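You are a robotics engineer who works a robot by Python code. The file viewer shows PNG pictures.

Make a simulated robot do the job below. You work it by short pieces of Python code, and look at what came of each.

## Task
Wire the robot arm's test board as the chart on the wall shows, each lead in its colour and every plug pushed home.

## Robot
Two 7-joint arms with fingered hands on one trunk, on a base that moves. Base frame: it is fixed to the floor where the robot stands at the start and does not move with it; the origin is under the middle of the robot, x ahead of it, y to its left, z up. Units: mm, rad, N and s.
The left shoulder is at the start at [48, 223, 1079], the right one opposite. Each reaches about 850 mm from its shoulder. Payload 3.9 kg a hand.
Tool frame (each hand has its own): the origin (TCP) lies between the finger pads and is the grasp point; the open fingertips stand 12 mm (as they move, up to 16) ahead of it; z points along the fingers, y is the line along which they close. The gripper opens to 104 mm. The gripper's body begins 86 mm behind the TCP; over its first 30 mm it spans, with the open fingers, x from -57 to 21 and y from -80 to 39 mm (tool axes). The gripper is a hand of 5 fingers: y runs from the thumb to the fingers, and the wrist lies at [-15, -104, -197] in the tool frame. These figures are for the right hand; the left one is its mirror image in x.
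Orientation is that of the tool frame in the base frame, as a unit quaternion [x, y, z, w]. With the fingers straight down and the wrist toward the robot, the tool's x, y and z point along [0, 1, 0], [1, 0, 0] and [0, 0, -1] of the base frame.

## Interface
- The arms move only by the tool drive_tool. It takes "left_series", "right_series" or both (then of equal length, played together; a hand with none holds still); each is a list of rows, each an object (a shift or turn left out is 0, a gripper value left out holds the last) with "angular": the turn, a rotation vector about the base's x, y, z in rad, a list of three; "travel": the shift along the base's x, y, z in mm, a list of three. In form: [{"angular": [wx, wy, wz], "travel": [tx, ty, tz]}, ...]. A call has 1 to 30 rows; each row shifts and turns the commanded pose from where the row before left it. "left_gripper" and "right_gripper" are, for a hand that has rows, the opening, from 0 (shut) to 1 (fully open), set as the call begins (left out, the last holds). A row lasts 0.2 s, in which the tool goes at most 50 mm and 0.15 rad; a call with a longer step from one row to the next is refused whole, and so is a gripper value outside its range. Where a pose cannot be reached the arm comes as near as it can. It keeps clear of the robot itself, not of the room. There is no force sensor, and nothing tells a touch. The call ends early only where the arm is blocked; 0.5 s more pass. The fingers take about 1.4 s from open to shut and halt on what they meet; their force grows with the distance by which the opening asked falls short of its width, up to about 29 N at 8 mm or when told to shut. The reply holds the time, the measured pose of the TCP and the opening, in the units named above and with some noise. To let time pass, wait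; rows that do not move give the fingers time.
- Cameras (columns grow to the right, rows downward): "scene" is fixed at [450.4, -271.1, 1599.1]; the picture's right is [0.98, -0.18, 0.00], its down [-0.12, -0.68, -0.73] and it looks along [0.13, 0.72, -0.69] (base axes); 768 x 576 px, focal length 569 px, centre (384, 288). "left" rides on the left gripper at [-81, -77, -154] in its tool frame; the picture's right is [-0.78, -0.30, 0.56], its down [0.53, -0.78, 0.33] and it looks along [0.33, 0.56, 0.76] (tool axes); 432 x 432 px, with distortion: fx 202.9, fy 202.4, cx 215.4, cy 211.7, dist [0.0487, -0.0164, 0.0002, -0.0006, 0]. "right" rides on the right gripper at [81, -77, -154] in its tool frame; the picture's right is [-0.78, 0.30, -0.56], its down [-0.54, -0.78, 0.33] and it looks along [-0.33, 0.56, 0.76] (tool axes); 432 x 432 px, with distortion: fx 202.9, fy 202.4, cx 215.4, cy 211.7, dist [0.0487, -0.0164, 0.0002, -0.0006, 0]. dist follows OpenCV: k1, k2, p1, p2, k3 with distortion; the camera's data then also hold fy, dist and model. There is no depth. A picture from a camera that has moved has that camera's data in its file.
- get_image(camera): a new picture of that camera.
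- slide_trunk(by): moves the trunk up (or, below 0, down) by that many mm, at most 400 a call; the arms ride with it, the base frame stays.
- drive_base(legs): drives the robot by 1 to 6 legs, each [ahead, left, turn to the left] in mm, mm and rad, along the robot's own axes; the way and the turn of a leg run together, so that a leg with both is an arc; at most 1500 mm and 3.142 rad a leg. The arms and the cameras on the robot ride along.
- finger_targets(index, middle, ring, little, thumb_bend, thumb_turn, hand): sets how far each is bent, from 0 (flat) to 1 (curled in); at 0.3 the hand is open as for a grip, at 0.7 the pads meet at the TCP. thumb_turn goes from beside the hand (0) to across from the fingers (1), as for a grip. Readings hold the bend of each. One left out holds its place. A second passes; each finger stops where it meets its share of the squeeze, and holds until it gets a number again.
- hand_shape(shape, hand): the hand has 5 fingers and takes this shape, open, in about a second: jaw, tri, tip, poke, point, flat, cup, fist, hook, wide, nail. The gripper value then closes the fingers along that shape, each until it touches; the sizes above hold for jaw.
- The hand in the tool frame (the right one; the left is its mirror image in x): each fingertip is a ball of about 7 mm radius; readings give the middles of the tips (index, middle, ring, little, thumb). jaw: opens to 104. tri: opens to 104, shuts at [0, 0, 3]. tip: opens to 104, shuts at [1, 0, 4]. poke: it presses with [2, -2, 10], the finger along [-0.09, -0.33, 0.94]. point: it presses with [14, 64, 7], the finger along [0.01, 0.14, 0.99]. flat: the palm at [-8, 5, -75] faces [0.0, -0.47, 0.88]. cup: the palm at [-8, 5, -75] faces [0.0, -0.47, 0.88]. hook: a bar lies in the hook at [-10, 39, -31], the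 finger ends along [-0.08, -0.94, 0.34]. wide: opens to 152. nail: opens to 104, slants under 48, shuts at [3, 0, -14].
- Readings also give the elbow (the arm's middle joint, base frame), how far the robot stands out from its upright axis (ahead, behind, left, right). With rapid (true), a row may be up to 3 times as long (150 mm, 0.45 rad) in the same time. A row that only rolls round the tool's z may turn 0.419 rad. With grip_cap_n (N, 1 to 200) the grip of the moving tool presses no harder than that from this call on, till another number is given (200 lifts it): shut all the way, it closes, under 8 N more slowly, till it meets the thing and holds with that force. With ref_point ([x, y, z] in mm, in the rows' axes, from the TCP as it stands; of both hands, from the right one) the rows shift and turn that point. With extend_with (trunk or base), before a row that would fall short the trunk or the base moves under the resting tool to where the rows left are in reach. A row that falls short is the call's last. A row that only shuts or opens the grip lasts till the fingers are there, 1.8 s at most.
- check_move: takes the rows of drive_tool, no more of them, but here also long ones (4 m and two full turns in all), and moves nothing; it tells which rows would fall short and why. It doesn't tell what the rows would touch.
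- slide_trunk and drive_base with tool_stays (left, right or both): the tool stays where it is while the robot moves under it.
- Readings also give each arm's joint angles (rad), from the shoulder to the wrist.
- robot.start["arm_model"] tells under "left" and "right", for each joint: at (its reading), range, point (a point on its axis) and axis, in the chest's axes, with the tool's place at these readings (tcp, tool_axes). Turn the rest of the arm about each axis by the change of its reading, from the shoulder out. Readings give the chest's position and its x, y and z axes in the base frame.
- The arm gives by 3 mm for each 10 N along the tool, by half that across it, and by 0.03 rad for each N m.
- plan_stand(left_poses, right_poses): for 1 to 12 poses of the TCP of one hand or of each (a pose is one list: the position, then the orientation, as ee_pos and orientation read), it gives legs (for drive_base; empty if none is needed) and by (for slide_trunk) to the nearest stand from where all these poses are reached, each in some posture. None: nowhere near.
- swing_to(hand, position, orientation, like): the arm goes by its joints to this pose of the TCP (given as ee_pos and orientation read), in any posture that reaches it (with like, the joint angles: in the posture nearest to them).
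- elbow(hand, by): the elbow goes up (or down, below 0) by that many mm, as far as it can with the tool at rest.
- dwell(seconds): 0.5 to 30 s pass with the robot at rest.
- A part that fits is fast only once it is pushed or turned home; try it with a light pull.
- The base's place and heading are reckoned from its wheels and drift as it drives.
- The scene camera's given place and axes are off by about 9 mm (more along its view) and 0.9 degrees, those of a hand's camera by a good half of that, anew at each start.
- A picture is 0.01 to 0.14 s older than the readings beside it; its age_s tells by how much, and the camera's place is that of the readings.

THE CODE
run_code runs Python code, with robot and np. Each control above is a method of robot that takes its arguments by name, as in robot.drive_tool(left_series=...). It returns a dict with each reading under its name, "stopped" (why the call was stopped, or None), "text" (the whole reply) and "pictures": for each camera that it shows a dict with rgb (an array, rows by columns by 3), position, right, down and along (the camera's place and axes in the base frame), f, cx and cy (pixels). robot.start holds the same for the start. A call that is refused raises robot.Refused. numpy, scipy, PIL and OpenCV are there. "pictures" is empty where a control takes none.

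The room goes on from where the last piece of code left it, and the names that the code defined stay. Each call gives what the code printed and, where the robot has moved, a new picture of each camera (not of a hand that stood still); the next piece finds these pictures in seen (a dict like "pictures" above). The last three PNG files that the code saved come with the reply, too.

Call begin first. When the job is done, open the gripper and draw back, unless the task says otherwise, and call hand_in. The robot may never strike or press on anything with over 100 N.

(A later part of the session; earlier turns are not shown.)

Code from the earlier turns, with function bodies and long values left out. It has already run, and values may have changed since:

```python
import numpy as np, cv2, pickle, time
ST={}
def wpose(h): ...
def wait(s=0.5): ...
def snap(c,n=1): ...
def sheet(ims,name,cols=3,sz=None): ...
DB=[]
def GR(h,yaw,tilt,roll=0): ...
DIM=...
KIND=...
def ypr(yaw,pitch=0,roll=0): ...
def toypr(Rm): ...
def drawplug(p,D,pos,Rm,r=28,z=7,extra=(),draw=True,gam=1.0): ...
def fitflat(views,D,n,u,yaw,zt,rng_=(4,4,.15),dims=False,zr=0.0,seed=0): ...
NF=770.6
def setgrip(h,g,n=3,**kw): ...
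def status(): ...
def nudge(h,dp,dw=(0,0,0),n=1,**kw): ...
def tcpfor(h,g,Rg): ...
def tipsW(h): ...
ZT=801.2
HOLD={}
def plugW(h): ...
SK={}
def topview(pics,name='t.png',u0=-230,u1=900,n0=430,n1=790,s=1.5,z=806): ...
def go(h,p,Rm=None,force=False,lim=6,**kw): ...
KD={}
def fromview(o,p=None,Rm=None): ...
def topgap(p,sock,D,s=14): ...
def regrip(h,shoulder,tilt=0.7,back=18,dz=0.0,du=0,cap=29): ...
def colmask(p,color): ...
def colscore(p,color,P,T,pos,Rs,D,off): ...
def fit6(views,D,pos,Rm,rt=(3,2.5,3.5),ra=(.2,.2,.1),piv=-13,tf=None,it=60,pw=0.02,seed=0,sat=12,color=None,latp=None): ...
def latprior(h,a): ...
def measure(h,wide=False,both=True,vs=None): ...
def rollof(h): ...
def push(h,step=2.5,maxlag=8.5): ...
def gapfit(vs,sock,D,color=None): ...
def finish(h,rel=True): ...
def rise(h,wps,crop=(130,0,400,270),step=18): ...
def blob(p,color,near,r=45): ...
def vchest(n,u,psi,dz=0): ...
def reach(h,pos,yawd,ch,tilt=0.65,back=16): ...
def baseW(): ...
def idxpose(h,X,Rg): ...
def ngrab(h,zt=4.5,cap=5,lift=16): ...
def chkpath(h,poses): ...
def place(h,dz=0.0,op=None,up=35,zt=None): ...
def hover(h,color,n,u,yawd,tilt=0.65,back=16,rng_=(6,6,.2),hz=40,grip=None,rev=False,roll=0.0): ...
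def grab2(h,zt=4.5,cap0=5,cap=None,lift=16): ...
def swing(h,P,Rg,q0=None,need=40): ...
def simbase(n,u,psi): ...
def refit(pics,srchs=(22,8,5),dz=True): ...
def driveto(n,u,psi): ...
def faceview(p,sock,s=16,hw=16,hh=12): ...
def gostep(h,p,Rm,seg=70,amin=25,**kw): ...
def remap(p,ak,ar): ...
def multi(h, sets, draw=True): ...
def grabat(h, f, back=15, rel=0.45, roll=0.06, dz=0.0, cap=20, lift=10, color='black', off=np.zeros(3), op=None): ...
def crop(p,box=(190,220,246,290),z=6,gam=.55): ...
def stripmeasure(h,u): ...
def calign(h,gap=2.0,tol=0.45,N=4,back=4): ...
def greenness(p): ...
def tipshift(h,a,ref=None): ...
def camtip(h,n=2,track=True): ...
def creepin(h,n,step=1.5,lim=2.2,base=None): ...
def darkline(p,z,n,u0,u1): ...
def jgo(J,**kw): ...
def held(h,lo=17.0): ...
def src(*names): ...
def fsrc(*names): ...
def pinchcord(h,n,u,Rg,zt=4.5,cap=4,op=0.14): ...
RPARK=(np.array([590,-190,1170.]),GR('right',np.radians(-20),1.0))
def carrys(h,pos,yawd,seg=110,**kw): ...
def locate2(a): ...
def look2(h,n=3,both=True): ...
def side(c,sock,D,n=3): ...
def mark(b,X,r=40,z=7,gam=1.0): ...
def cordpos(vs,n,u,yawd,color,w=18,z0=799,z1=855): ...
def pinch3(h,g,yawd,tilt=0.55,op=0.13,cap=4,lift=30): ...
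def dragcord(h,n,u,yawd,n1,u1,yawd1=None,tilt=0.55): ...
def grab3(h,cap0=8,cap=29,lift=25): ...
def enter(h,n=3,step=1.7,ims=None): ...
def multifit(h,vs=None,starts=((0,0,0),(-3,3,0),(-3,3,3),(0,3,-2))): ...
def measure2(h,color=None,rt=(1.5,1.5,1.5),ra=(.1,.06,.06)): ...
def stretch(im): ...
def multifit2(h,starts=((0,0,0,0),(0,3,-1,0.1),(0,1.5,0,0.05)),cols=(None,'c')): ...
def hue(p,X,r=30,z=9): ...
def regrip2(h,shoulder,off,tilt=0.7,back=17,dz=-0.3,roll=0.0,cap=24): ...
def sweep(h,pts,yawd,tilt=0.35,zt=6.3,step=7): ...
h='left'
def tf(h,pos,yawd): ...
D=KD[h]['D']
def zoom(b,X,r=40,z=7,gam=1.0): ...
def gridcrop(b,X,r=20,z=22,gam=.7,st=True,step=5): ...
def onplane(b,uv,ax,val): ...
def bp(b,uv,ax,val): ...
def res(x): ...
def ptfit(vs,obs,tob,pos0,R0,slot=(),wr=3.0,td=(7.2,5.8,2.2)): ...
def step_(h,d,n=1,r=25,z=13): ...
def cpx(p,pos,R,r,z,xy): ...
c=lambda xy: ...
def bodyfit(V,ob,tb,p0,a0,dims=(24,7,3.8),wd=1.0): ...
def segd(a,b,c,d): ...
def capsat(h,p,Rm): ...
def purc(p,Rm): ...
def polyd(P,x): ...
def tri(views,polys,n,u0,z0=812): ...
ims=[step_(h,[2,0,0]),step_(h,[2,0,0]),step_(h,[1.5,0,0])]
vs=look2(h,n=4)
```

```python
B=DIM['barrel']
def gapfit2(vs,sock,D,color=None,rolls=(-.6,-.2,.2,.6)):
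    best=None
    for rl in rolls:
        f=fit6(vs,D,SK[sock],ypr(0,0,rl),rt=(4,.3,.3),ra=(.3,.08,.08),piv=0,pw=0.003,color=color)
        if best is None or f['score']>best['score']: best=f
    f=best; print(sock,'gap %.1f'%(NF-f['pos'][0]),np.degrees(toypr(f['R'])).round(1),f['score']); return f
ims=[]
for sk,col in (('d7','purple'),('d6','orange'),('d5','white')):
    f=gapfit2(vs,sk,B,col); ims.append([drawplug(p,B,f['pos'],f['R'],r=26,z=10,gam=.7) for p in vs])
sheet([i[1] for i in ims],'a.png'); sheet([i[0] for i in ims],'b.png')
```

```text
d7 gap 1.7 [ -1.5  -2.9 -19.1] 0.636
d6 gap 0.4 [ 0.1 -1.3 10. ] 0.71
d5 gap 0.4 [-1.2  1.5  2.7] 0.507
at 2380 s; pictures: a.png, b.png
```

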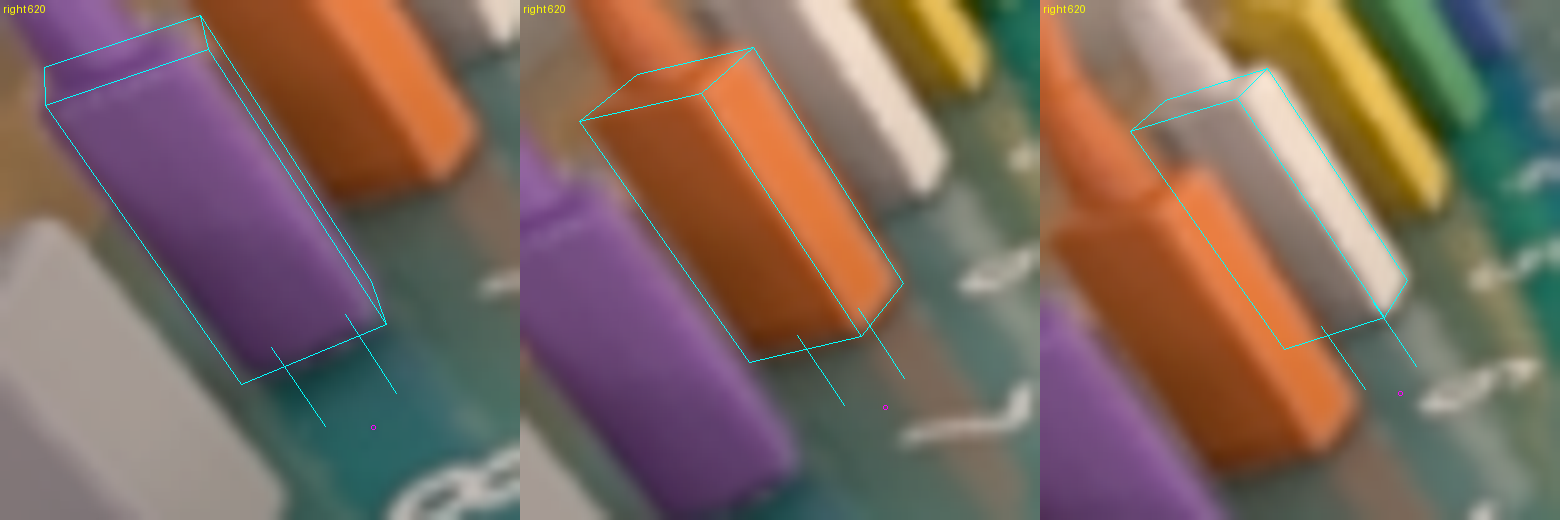

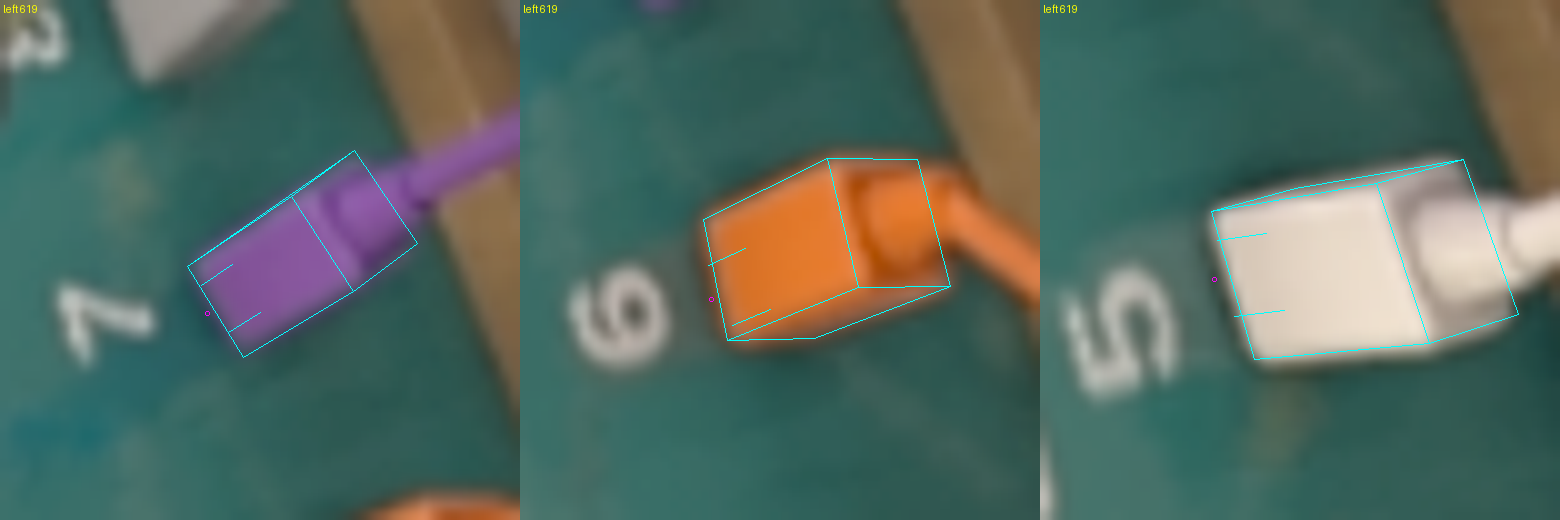

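```python
DU=D; KD[h]=dict(D=B,color='purple',sock='d7',back=16); D=B; S=SK['d7']
Rg=GR(h,0,0.7,0.04); setgrip(h,(B['W']+7)/104,3)
go(h,tcpfor(h,S+[-24,0,26],Rg),Rg,step=10,lim=0); wait(0.5)
vs=look2(h,n=3); off=latprior(h,vs[0])[0]-tipsW(h).mean(0); print('off',off.round(1),tipsW(h).round(1))
sheet([drawplug(p,B,S-[1.5,0,0],ypr(0,0,-.33),r=40,z=10,extra=list(tipsW(h)+off),gam=.7) for p in vs],'a.png')
```

```text
left loc (8, 4.56, 0.08); right loc (14, 1.41, 0.07); off [-1.1 -1.7  0.2] [[747.2 225.6 871.4]
 [747.2 259.  872.4]]
at 2384 s; pictures: scene, left, a.png
```

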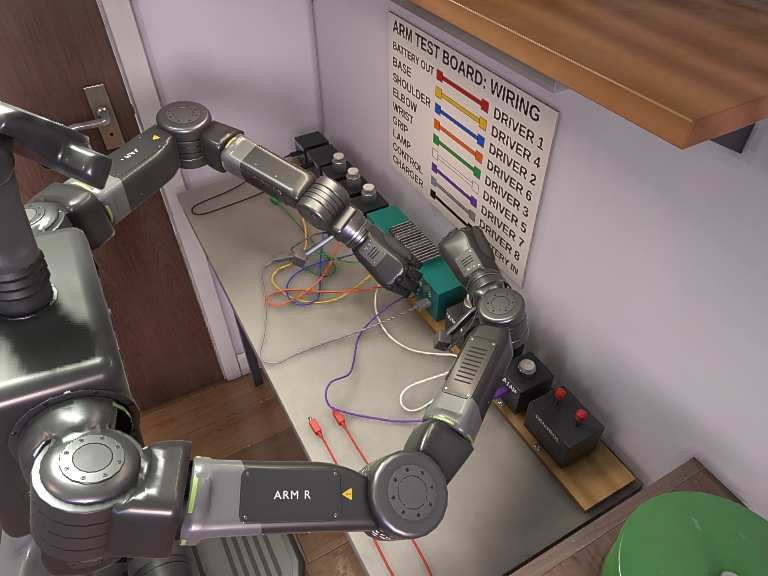

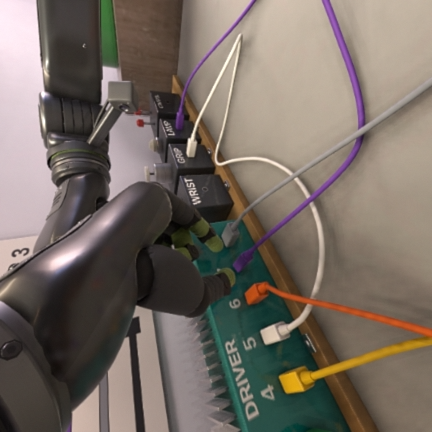

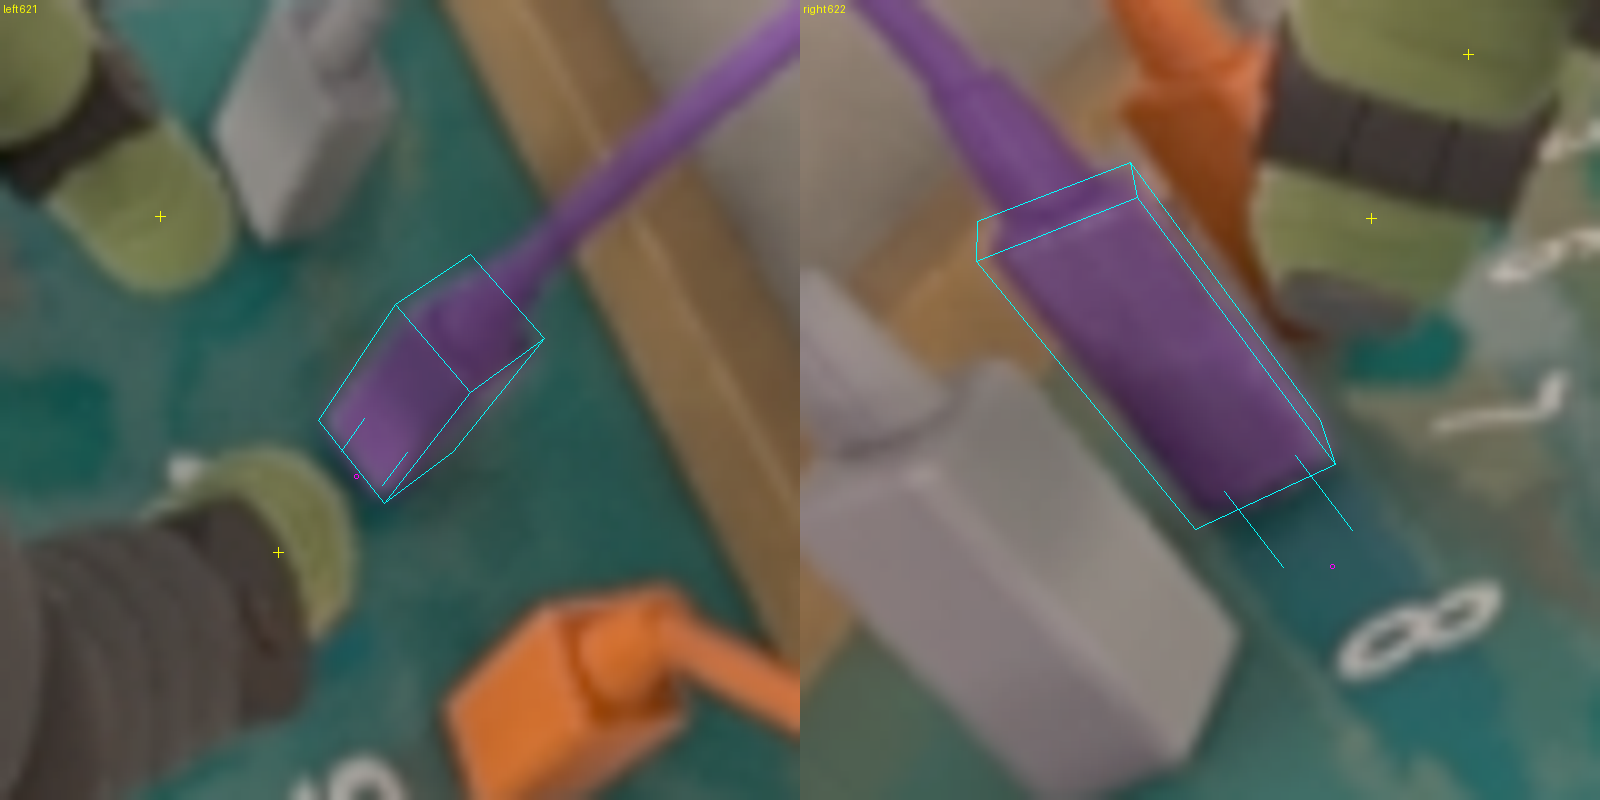

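```python
print(KIND,DIM)
DP=DIM[KIND['purple']]
f=gapfit2(vs,'d7',DP,'purple'); f=gapfit2([vs[1]],'d7',DP,'purple')
sheet([drawplug(p,DP,f['pos'],f['R'],r=32,z=12,gam=.7) for p in vs],'a.png')
```

```text
{'red': 'barrel', 'yellow': 'barrel', 'blue': 'barrel', 'orange': 'barrel', 'green': 'barrel', 'white': 'barrel', 'purple': 'jack', 'grey': 'usba', 'black': 'usbc', 'blackE': 'usbc_e'} {'barrel': {'L': 25.0, 'W': 10.5, 'H': 10.4, 'P': 10.0, 'pw': 5.5, 'ph': None}, 'jack': {'L': 24.3, 'W': 9.5, 'H': 9.3, 'P': 14, 'pw': 3.5, 'ph': None}, 'usba': {'L': 24, 'W': 15.0, 'H': 7.7, 'P': 9, 'pw': 11.6, 'ph': 4.4}, 'usbc': {'L': 24.8, 'W': 12.8, 'H': 6.4, 'P': 6.5, 'pw': 8.3, 'ph': 2.5}, 'usbc_e': {'L': 24.8, 'W': 6.4, 'H': 12.8, 'P': 6.5, 'pw': 2.5, 'ph': 8.3}}
d7 gap 1.7 [ -1.9   0.5 -19.9] 0.572
d7 gap 1.8 [ -0.8  -0.1 -19.2] 0.595
at 2384 s; pictures: a.png
```

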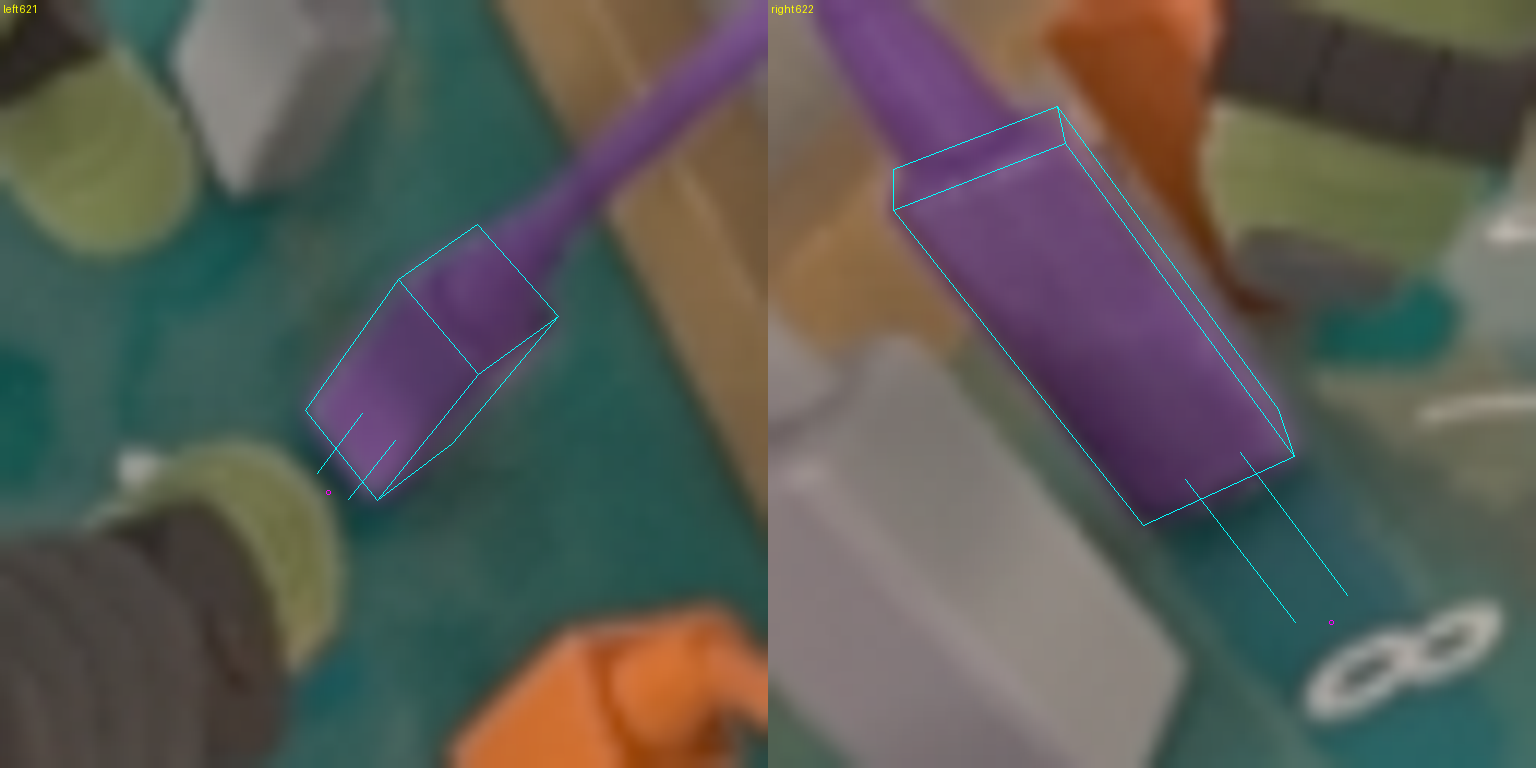

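```python
D=DP; KD[h]['D']=DP
sh=S-[1.7,0,0]; g=sh-off+[-16,0,0]
setgrip(h,14.5/104,4); print(tipsW(h).round(1))
t=tipsW(h).mean(0); nudge(h,g+[0,0,12]-t,n=3); t=tipsW(h).mean(0); nudge(h,(g+[0,0,5]-t)*[.7,.7,1],n=2); t=tipsW(h).mean(0); print((t-g).round(1))
nudge(h,(g-t)*[.7,.7,1],n=2); wait(0.5); t=tipsW(h).mean(0); print((t-g).round(1),ST[h+'_fingertips'][0],ST[h+'_fingertips'][4])
vs=look2(h,n=3); sheet([drawplug(p,DP,f['pos'],f['R'],r=36,z=11,extra=list(tipsW(h)+off),gam=.7) for p in vs],'a.png')
```

```text
[[746.7 227.5 870.9]
 [747.4 256.5 873.2]]
[0.8 0.2 6.6]
[-0.3  0.2 -1.8] [-1.1, 13.3, 3.4] [-0.1, -15.2, 3.0]
left loc (4, 4.8, 0.15); right loc (14, 1.4, 0.07);
at 2388 s; pictures: scene, left, a.png
```

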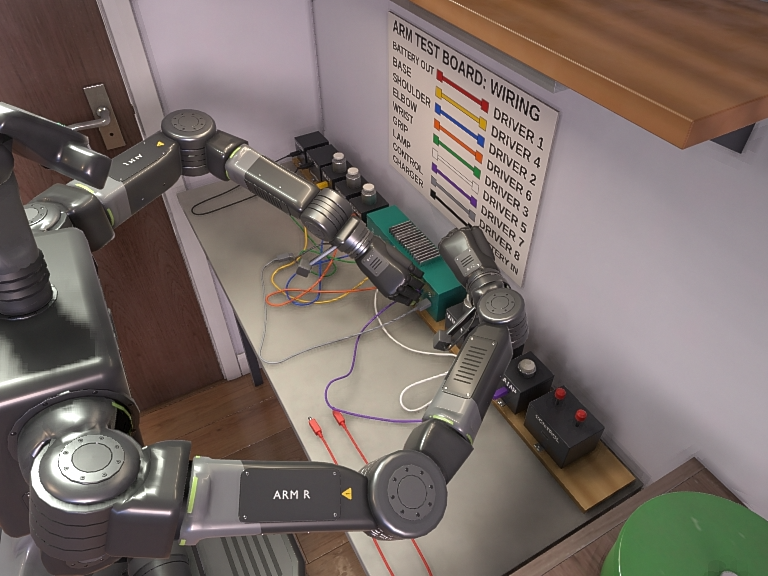

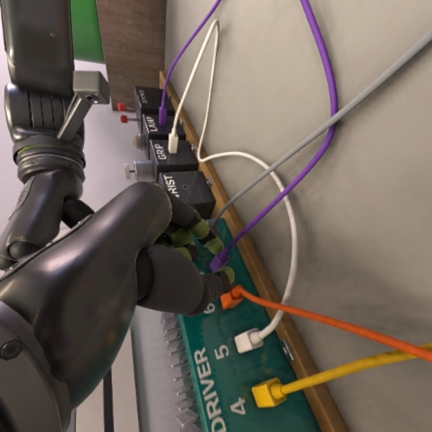

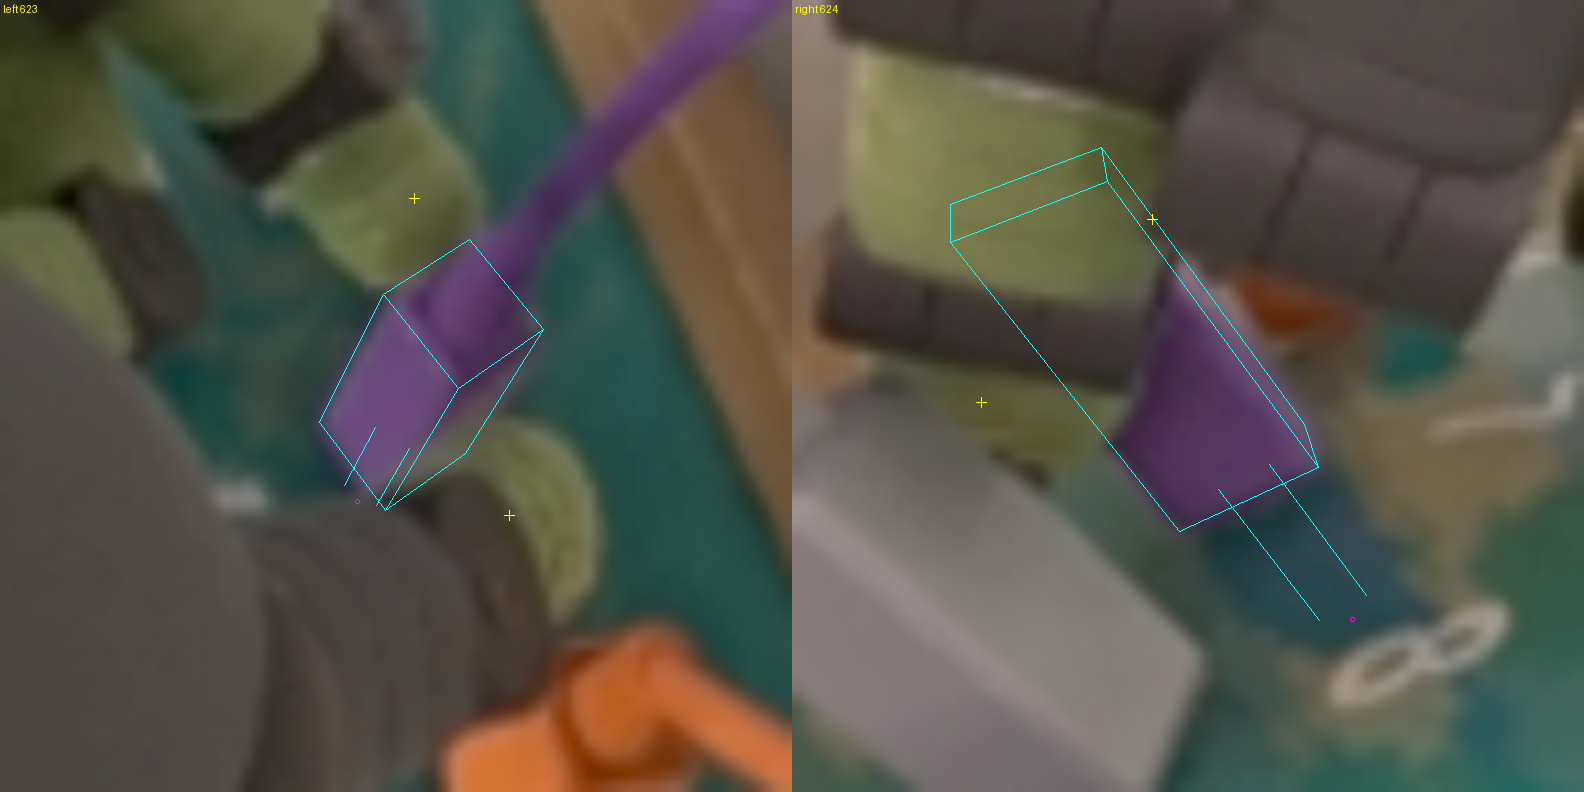

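```python
nudge(h,[0,0,1.3]); setgrip(h,0.0,7,grip_cap_n=10); setgrip(h,0.0,3,grip_cap_n=22); print('closed',tipsW(h).round(1).tolist(),ST[h+'_fingertips'][0],ST[h+'_fingertips'][4])
p,Rm=wpose(h); HOLD[h]=[Rm.T@(sh-p),Rm.T@ypr(0)]
ims=[step_(h,[2,0.3,0]),step_(h,[2,0.3,0]),step_(h,[2,0.3,0])]; sheet(ims,'a.png')
```

```text
closed [[752.4, 233.7, 844.7], [752.4, 253.2, 847.5]] [-1.0, 9.4, 3.8] [0.1, -10.2, 2.3]
[12.7  0.2  0.3] [-1.0, 9.4, 3.8] [0.1, -10.2, 2.3]
[14.4 -1.3  0.1] [-1.0, 9.4, 3.8] [-1.3, -10.2, 1.9]
[15.9 -1.8  0.5] [-1.0, 9.4, 3.8] [-1.3, -10.2, 1.9]
at 2394 s; pictures: scene, left, a.png
```

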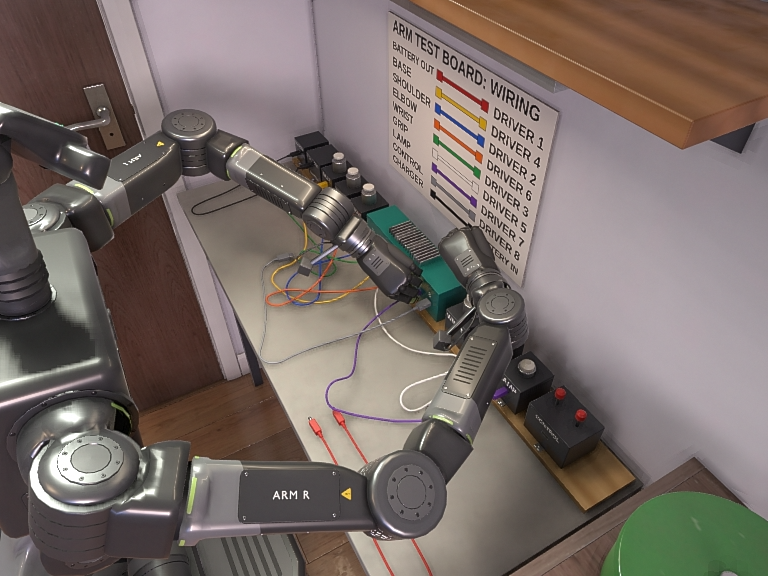

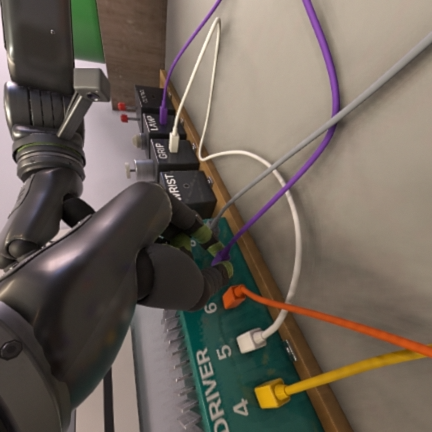

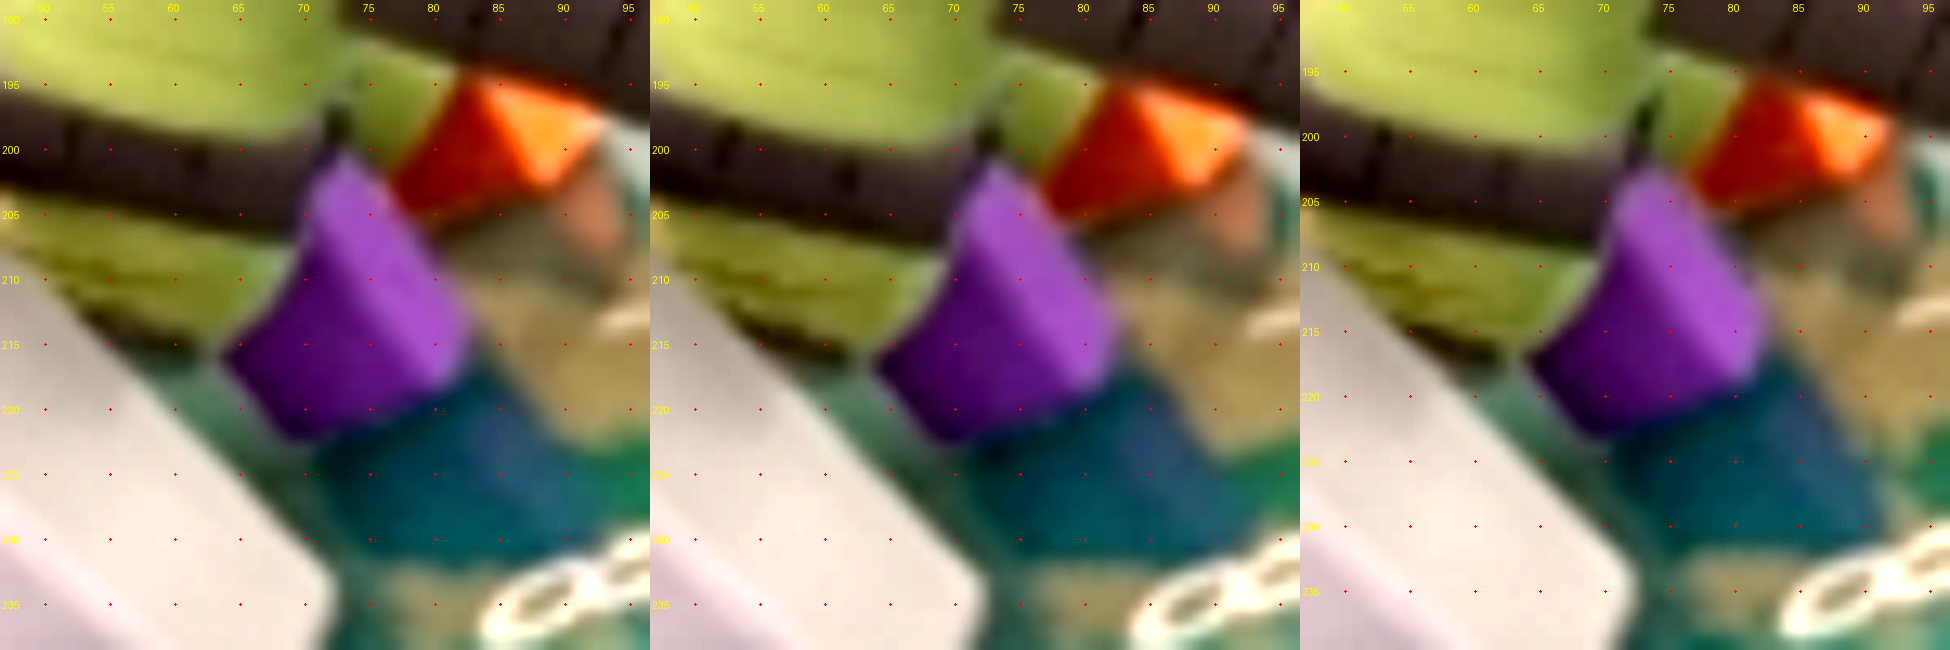

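```python
setgrip(h,0.0,2,grip_cap_n=27)
ims=[step_(h,[1.5,1,0]),step_(h,[1.5,0.5,0])]
nudge(h,[-5.0,-1.5,0],n=2); setgrip(h,14.5/104,6); print(tipsW(h).round(1)); nudge(h,[-4,0,14],n=2); nudge(h,[-14,0,20],n=2); nudge(h,[-30,0,20],n=3); wait(0.5)
vs=look2(h,n=4); f=gapfit2(vs,'d7',DP,'purple',rolls=(-.2,.1)); gapfit2(vs,'d6',B,'orange',rolls=(0,.2)); gapfit2([vs[1]],'d8',DU,None,rolls=(0,))
sheet(ims+[drawplug(vs[1],DP,f['pos'],f['R'],r=32,z=10,gam=.7)],'a.png')
```

```text
[15.9  0.8  1.1] [-1.6, 9.5, 3.7] [-1.4, -8.8, 1.8]
[16.4  1.   1.2] [-1.6, 9.5, 3.7] [-1.4, -8.8, 1.8]
[[757.3 230.5 845.9]
 [755.9 259.1 848.1]]
left loc (8, 1.23, 0.06); right loc (15, 0.98, 0.09); d7 gap 0.7 [-0.   0.1 -3.5] 0.632
d6 gap 0.4 [-0.  -1.1  8.4] 0.663
d8 gap 1.2 [-0.4  6.1  1.9] 0.395
at 2403 s; pictures: scene, left, a.png
```

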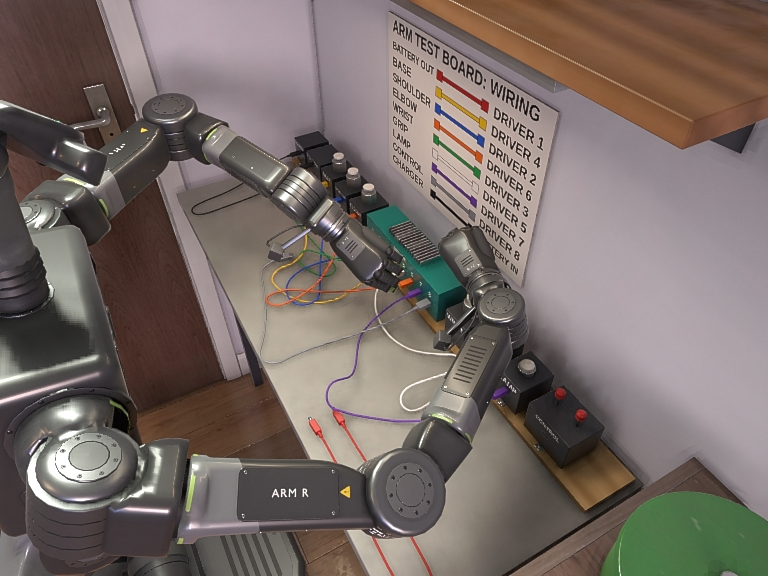

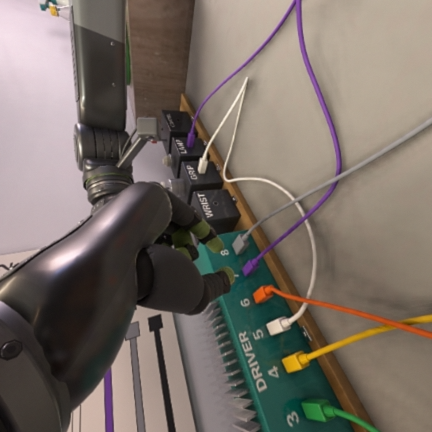

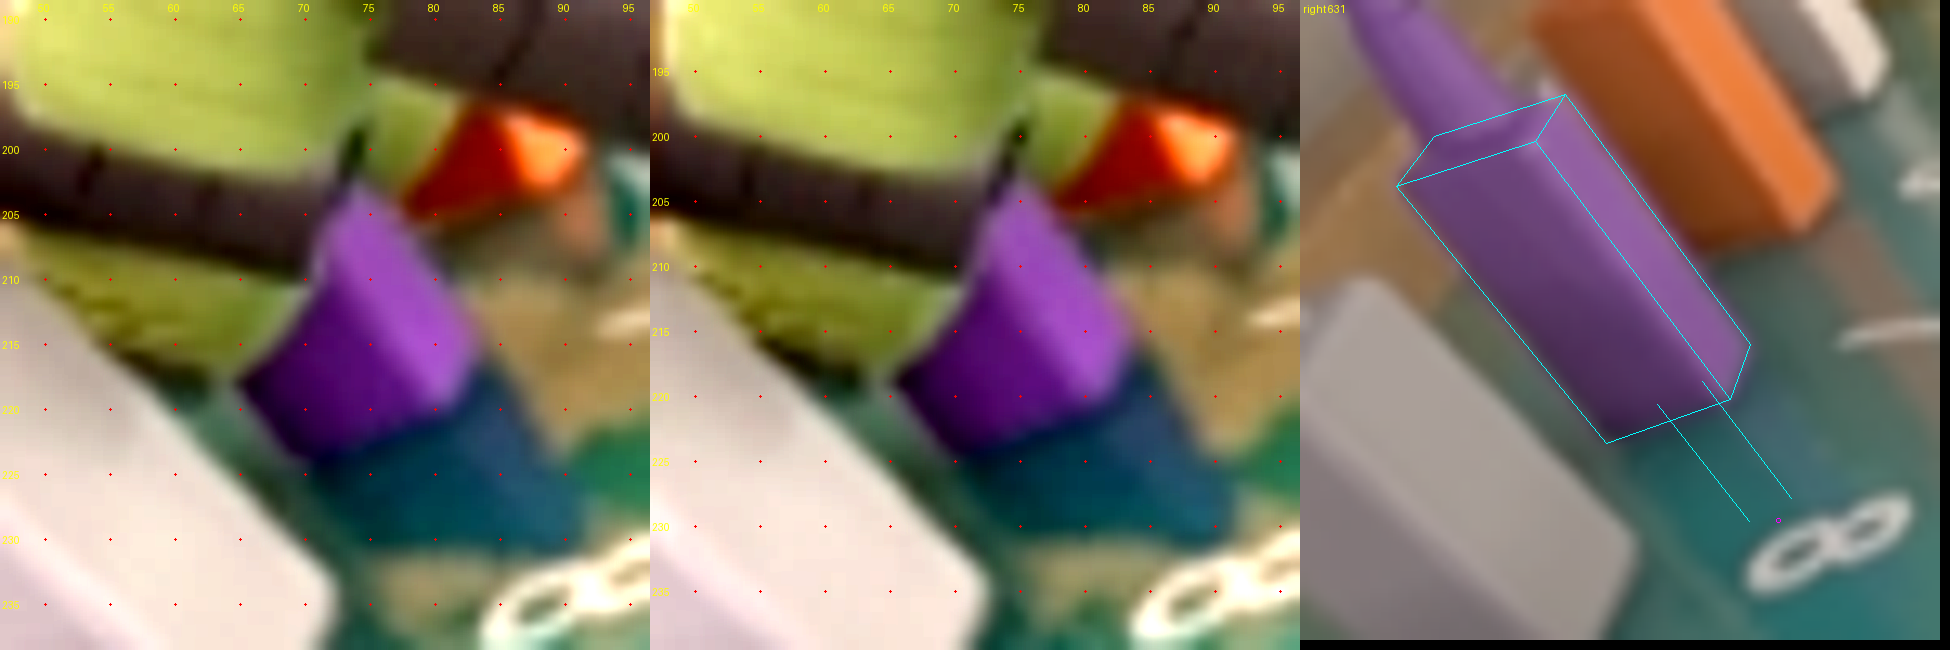

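```python
ids={p['id']:p for p in DB if p.get('cam')=='right'}
print(sorted(ids)[-14:])
ims=[]
for i_ in (617,618,631):
    p=ids[i_]; locate2(p)
    im=stretch(drawplug(p,DU,SK['d8'],ypr(0),r=22,z=15,gam=.7)); ims.append(im)
sheet(ims,'a.png')
```

```text
[614, 615, 616, 617, 618, 620, 622, 624, 625, 626, 627, 628, 629, 631]
at 2403 s; pictures: a.png
```

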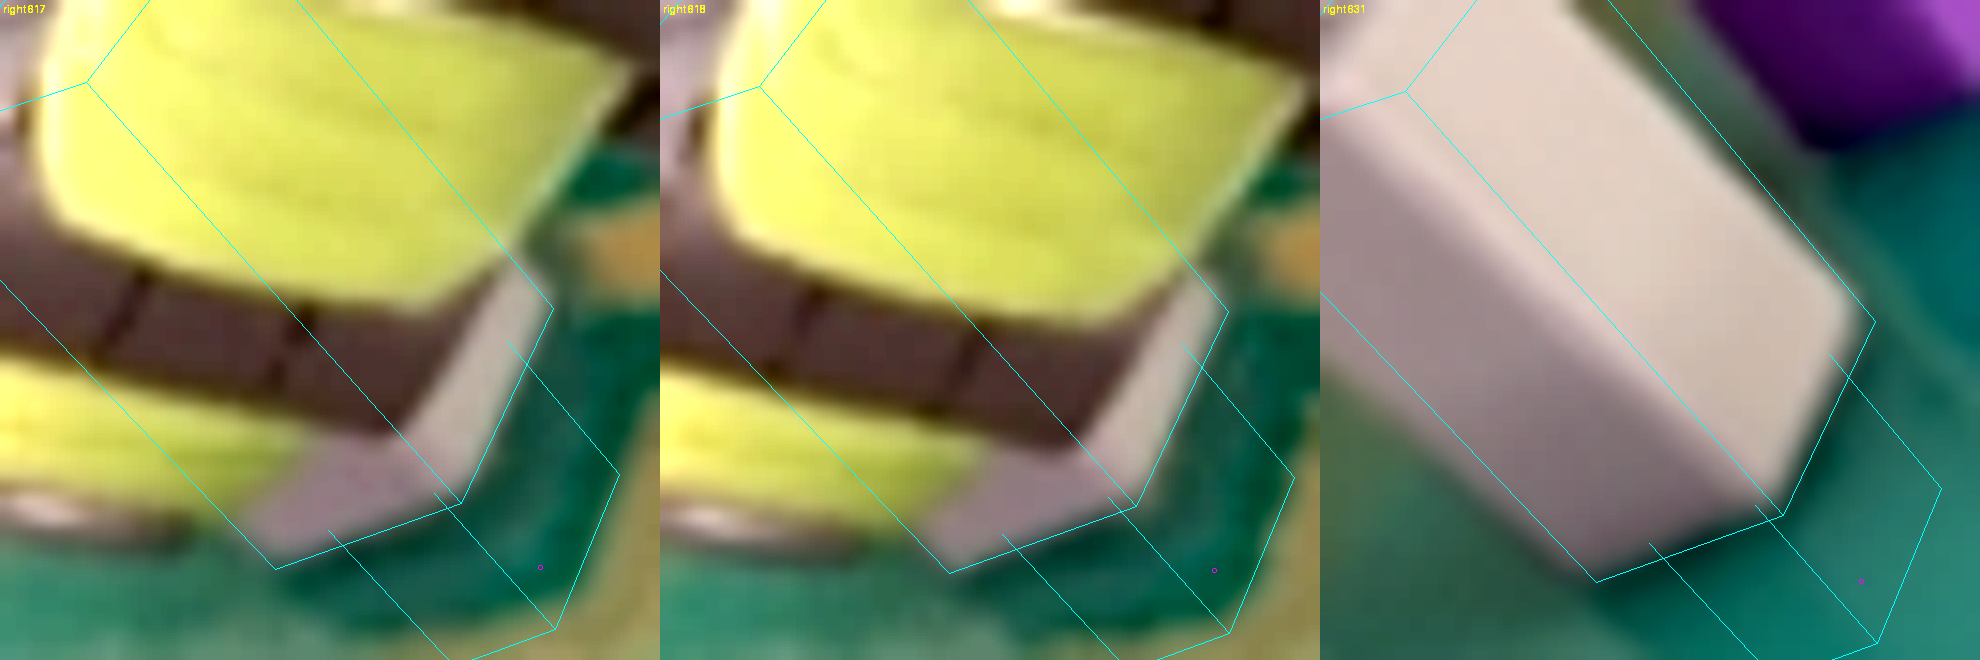

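```python
fromview('right'); print(RPARK[0])
gostep('right',RPARK[0],RPARK[1])
gostep(h,np.array([600,430,990.]),GR(h,np.radians(-15),0.6,0)); wait(0.6)
s=snap('scene',4); a=snap(h,2)
topview([s],'t.png',150,700,430,780,2.5,ZT+4); status()
```

```text
[ 590. -190. 1170.]
right clear [181, 169, 145, 125]
left clear [87, 105, 81, 66]
left [600.9 431.1 989.2] q [ 1.9   1.35 -1.52  2.02  2.16 -1.04 -1.44] elb [ 287.  726. 1101.] w 13.2 clr hand 166 arm 67
right [ 590.  -187.2 1172.1] q [ 2.55  1.58 -1.61  2.1   1.73 -1.16 -0.93] elb [ 218. -365. 1091.] w 15.2 clr hand 125 arm 296
at 2416 s; pictures: scene, right, left, t.png
```

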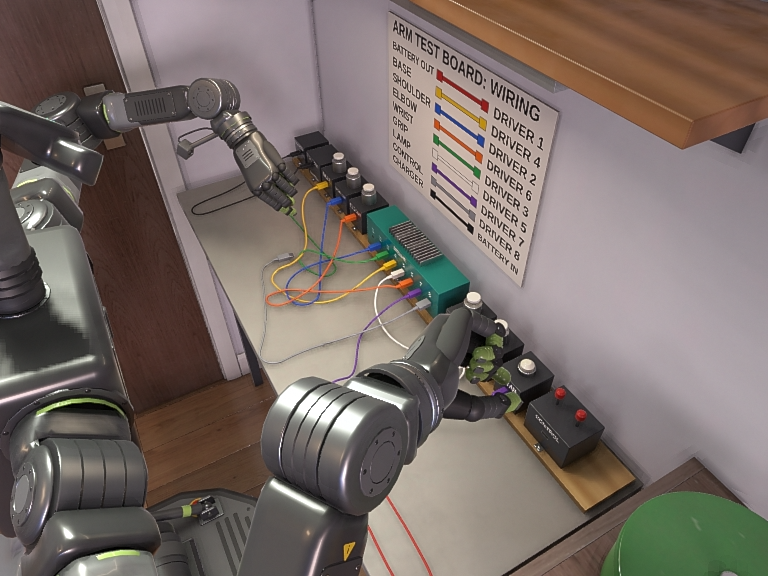

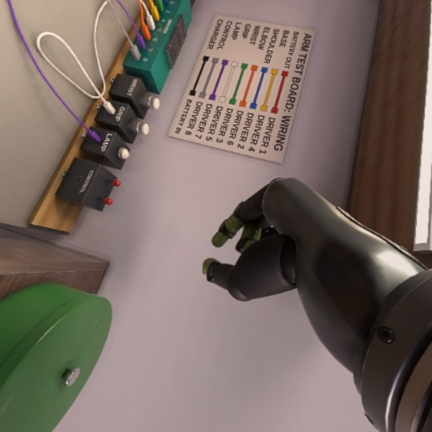

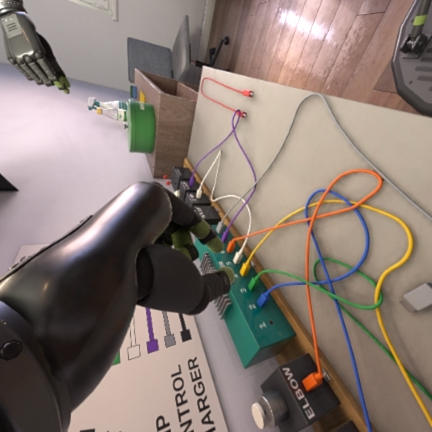

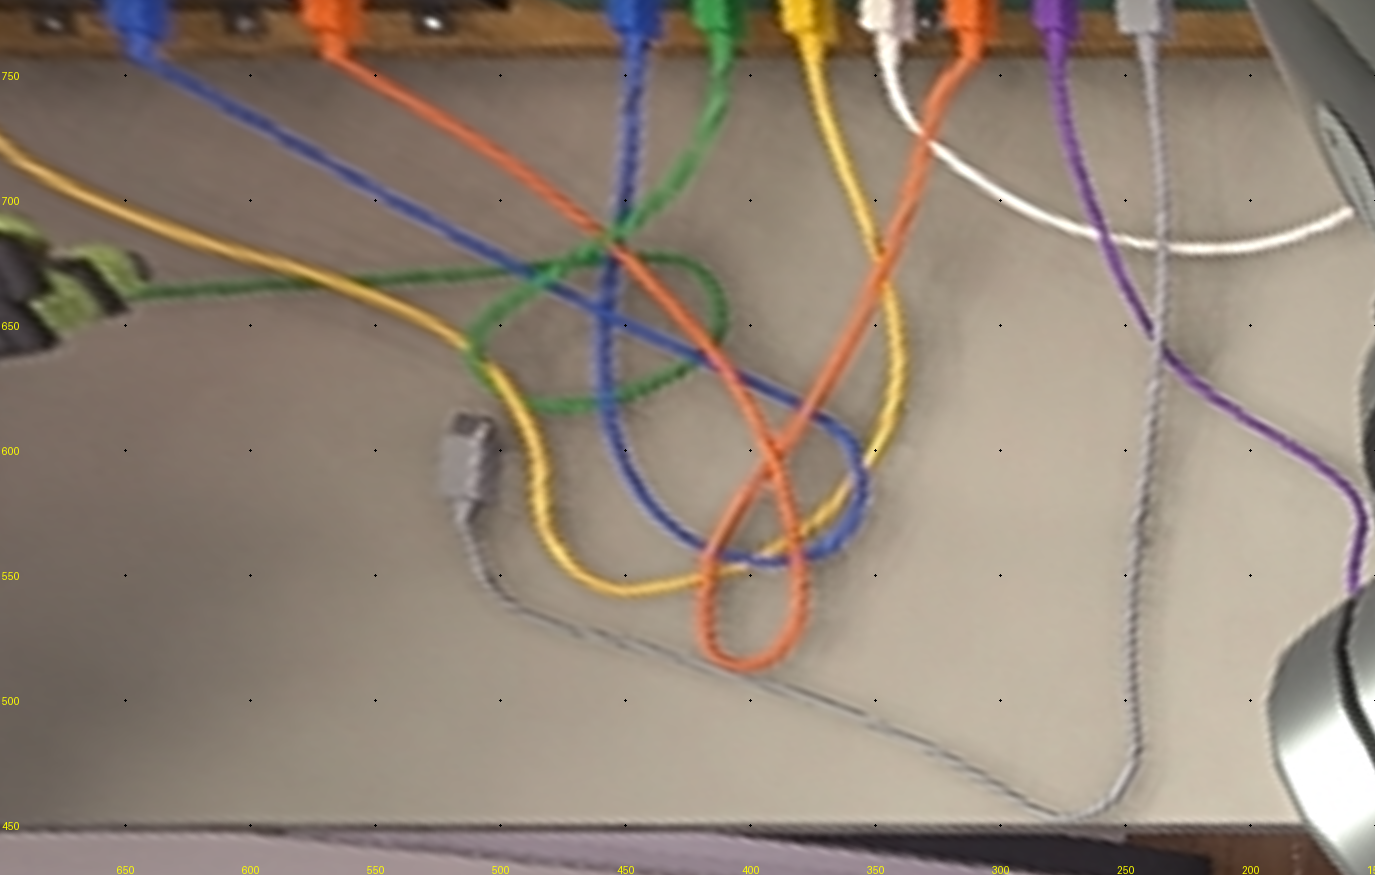

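```python
D=DU
f=fitflat([s],D,604,511,np.radians(-8),ZT,(8,8,.3)); print(f['pos'].round(1),np.degrees(f['yaw']),f['score'])
im=hover(h,'grey',f['pos'][0],f['pos'][1],np.degrees(f['yaw']),tilt=0.7,back=14,grip=(D['W']+7)/104,roll=-0.06); im.save('a.png'); status()
```

```text
[604.9 511.7 805.1] -1.0573488053923297 0.16807585156535063
seen [603.7 512.6 805. ] -6.6 score 0.21
left [589.9 510.9 852.2] q [ 1.61  1.63 -1.72  2.08  2.18 -0.57 -1.82] elb [ 202.  738. 1072.] w 19.1 clr hand 52 arm 49
right [ 589.9 -187.  1171.1] q [ 2.56  1.57 -1.6   2.09  1.74 -1.18 -0.93] elb [ 221. -363. 1088.] w 15.2 clr hand 126 arm 296
at 2420 s; pictures: scene, left, a.png
```

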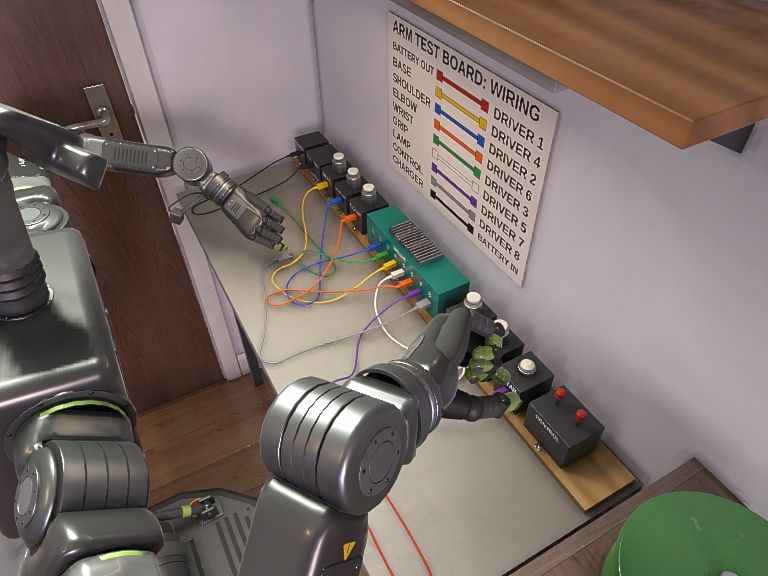

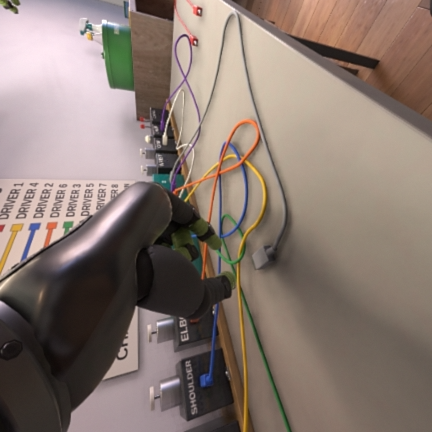

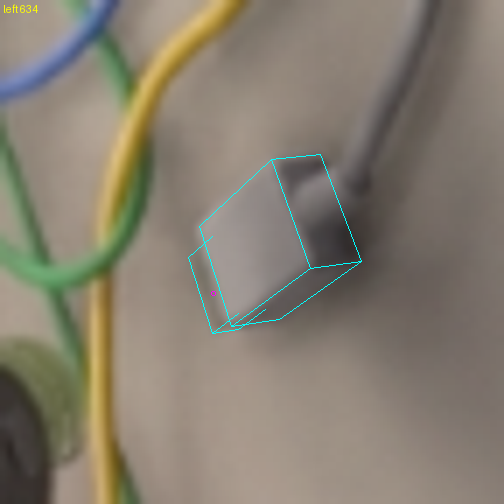

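```python
ims=grab2(h,zt=3.0,cap0=5,lift=0); print(ST[h+'_fingertips'][0],ST[h+'_fingertips'][4])
for i in range(4):
    nudge(h,[0,0,4],n=3); print(tipsW(h)[:,2].round(1),ST[h+'_width'],ST[h+'_fingertips'][0],ST[h+'_fingertips'][4])
wait(0.5); a=snap(h,2); sheet(ims+[drawplug(a,D,*plugW(h),r=36,z=7,gam=.7)],'a.png')
```

```text
z [[810.4, 809.0], [810.0, 808.8], [809.6, 808.5], [809.4, 809.6], [809.5, 810.2]] tips [[588.1, 496.3, 809.5], [593.5, 533.9, 810.2]] want [589.7 514.2 805. ]
closed 8.8 [[587.3, 501.9, 808.8], [592.6, 528.2, 810.2]]
[-0.8, 11.4, 3.7] [2.9, -15.2, 2.7]
[808.9 809.2] 8.8 [-1.1, 11.5, 3.6] [1.8, -14.7, 3.4]
[811.5 811.8] 8.0 [-1.1, 11.5, 3.6] [1.8, -14.7, 3.4]
[816.5 816.8] 8.0 [-1.1, 11.5, 3.6] [1.8, -14.7, 3.4]
[819.7 821.2] 9.4 [-1.1, 11.5, 3.6] [3.0, -16.0, 2.7]
at 2431 s; pictures: scene, left, a.png
```

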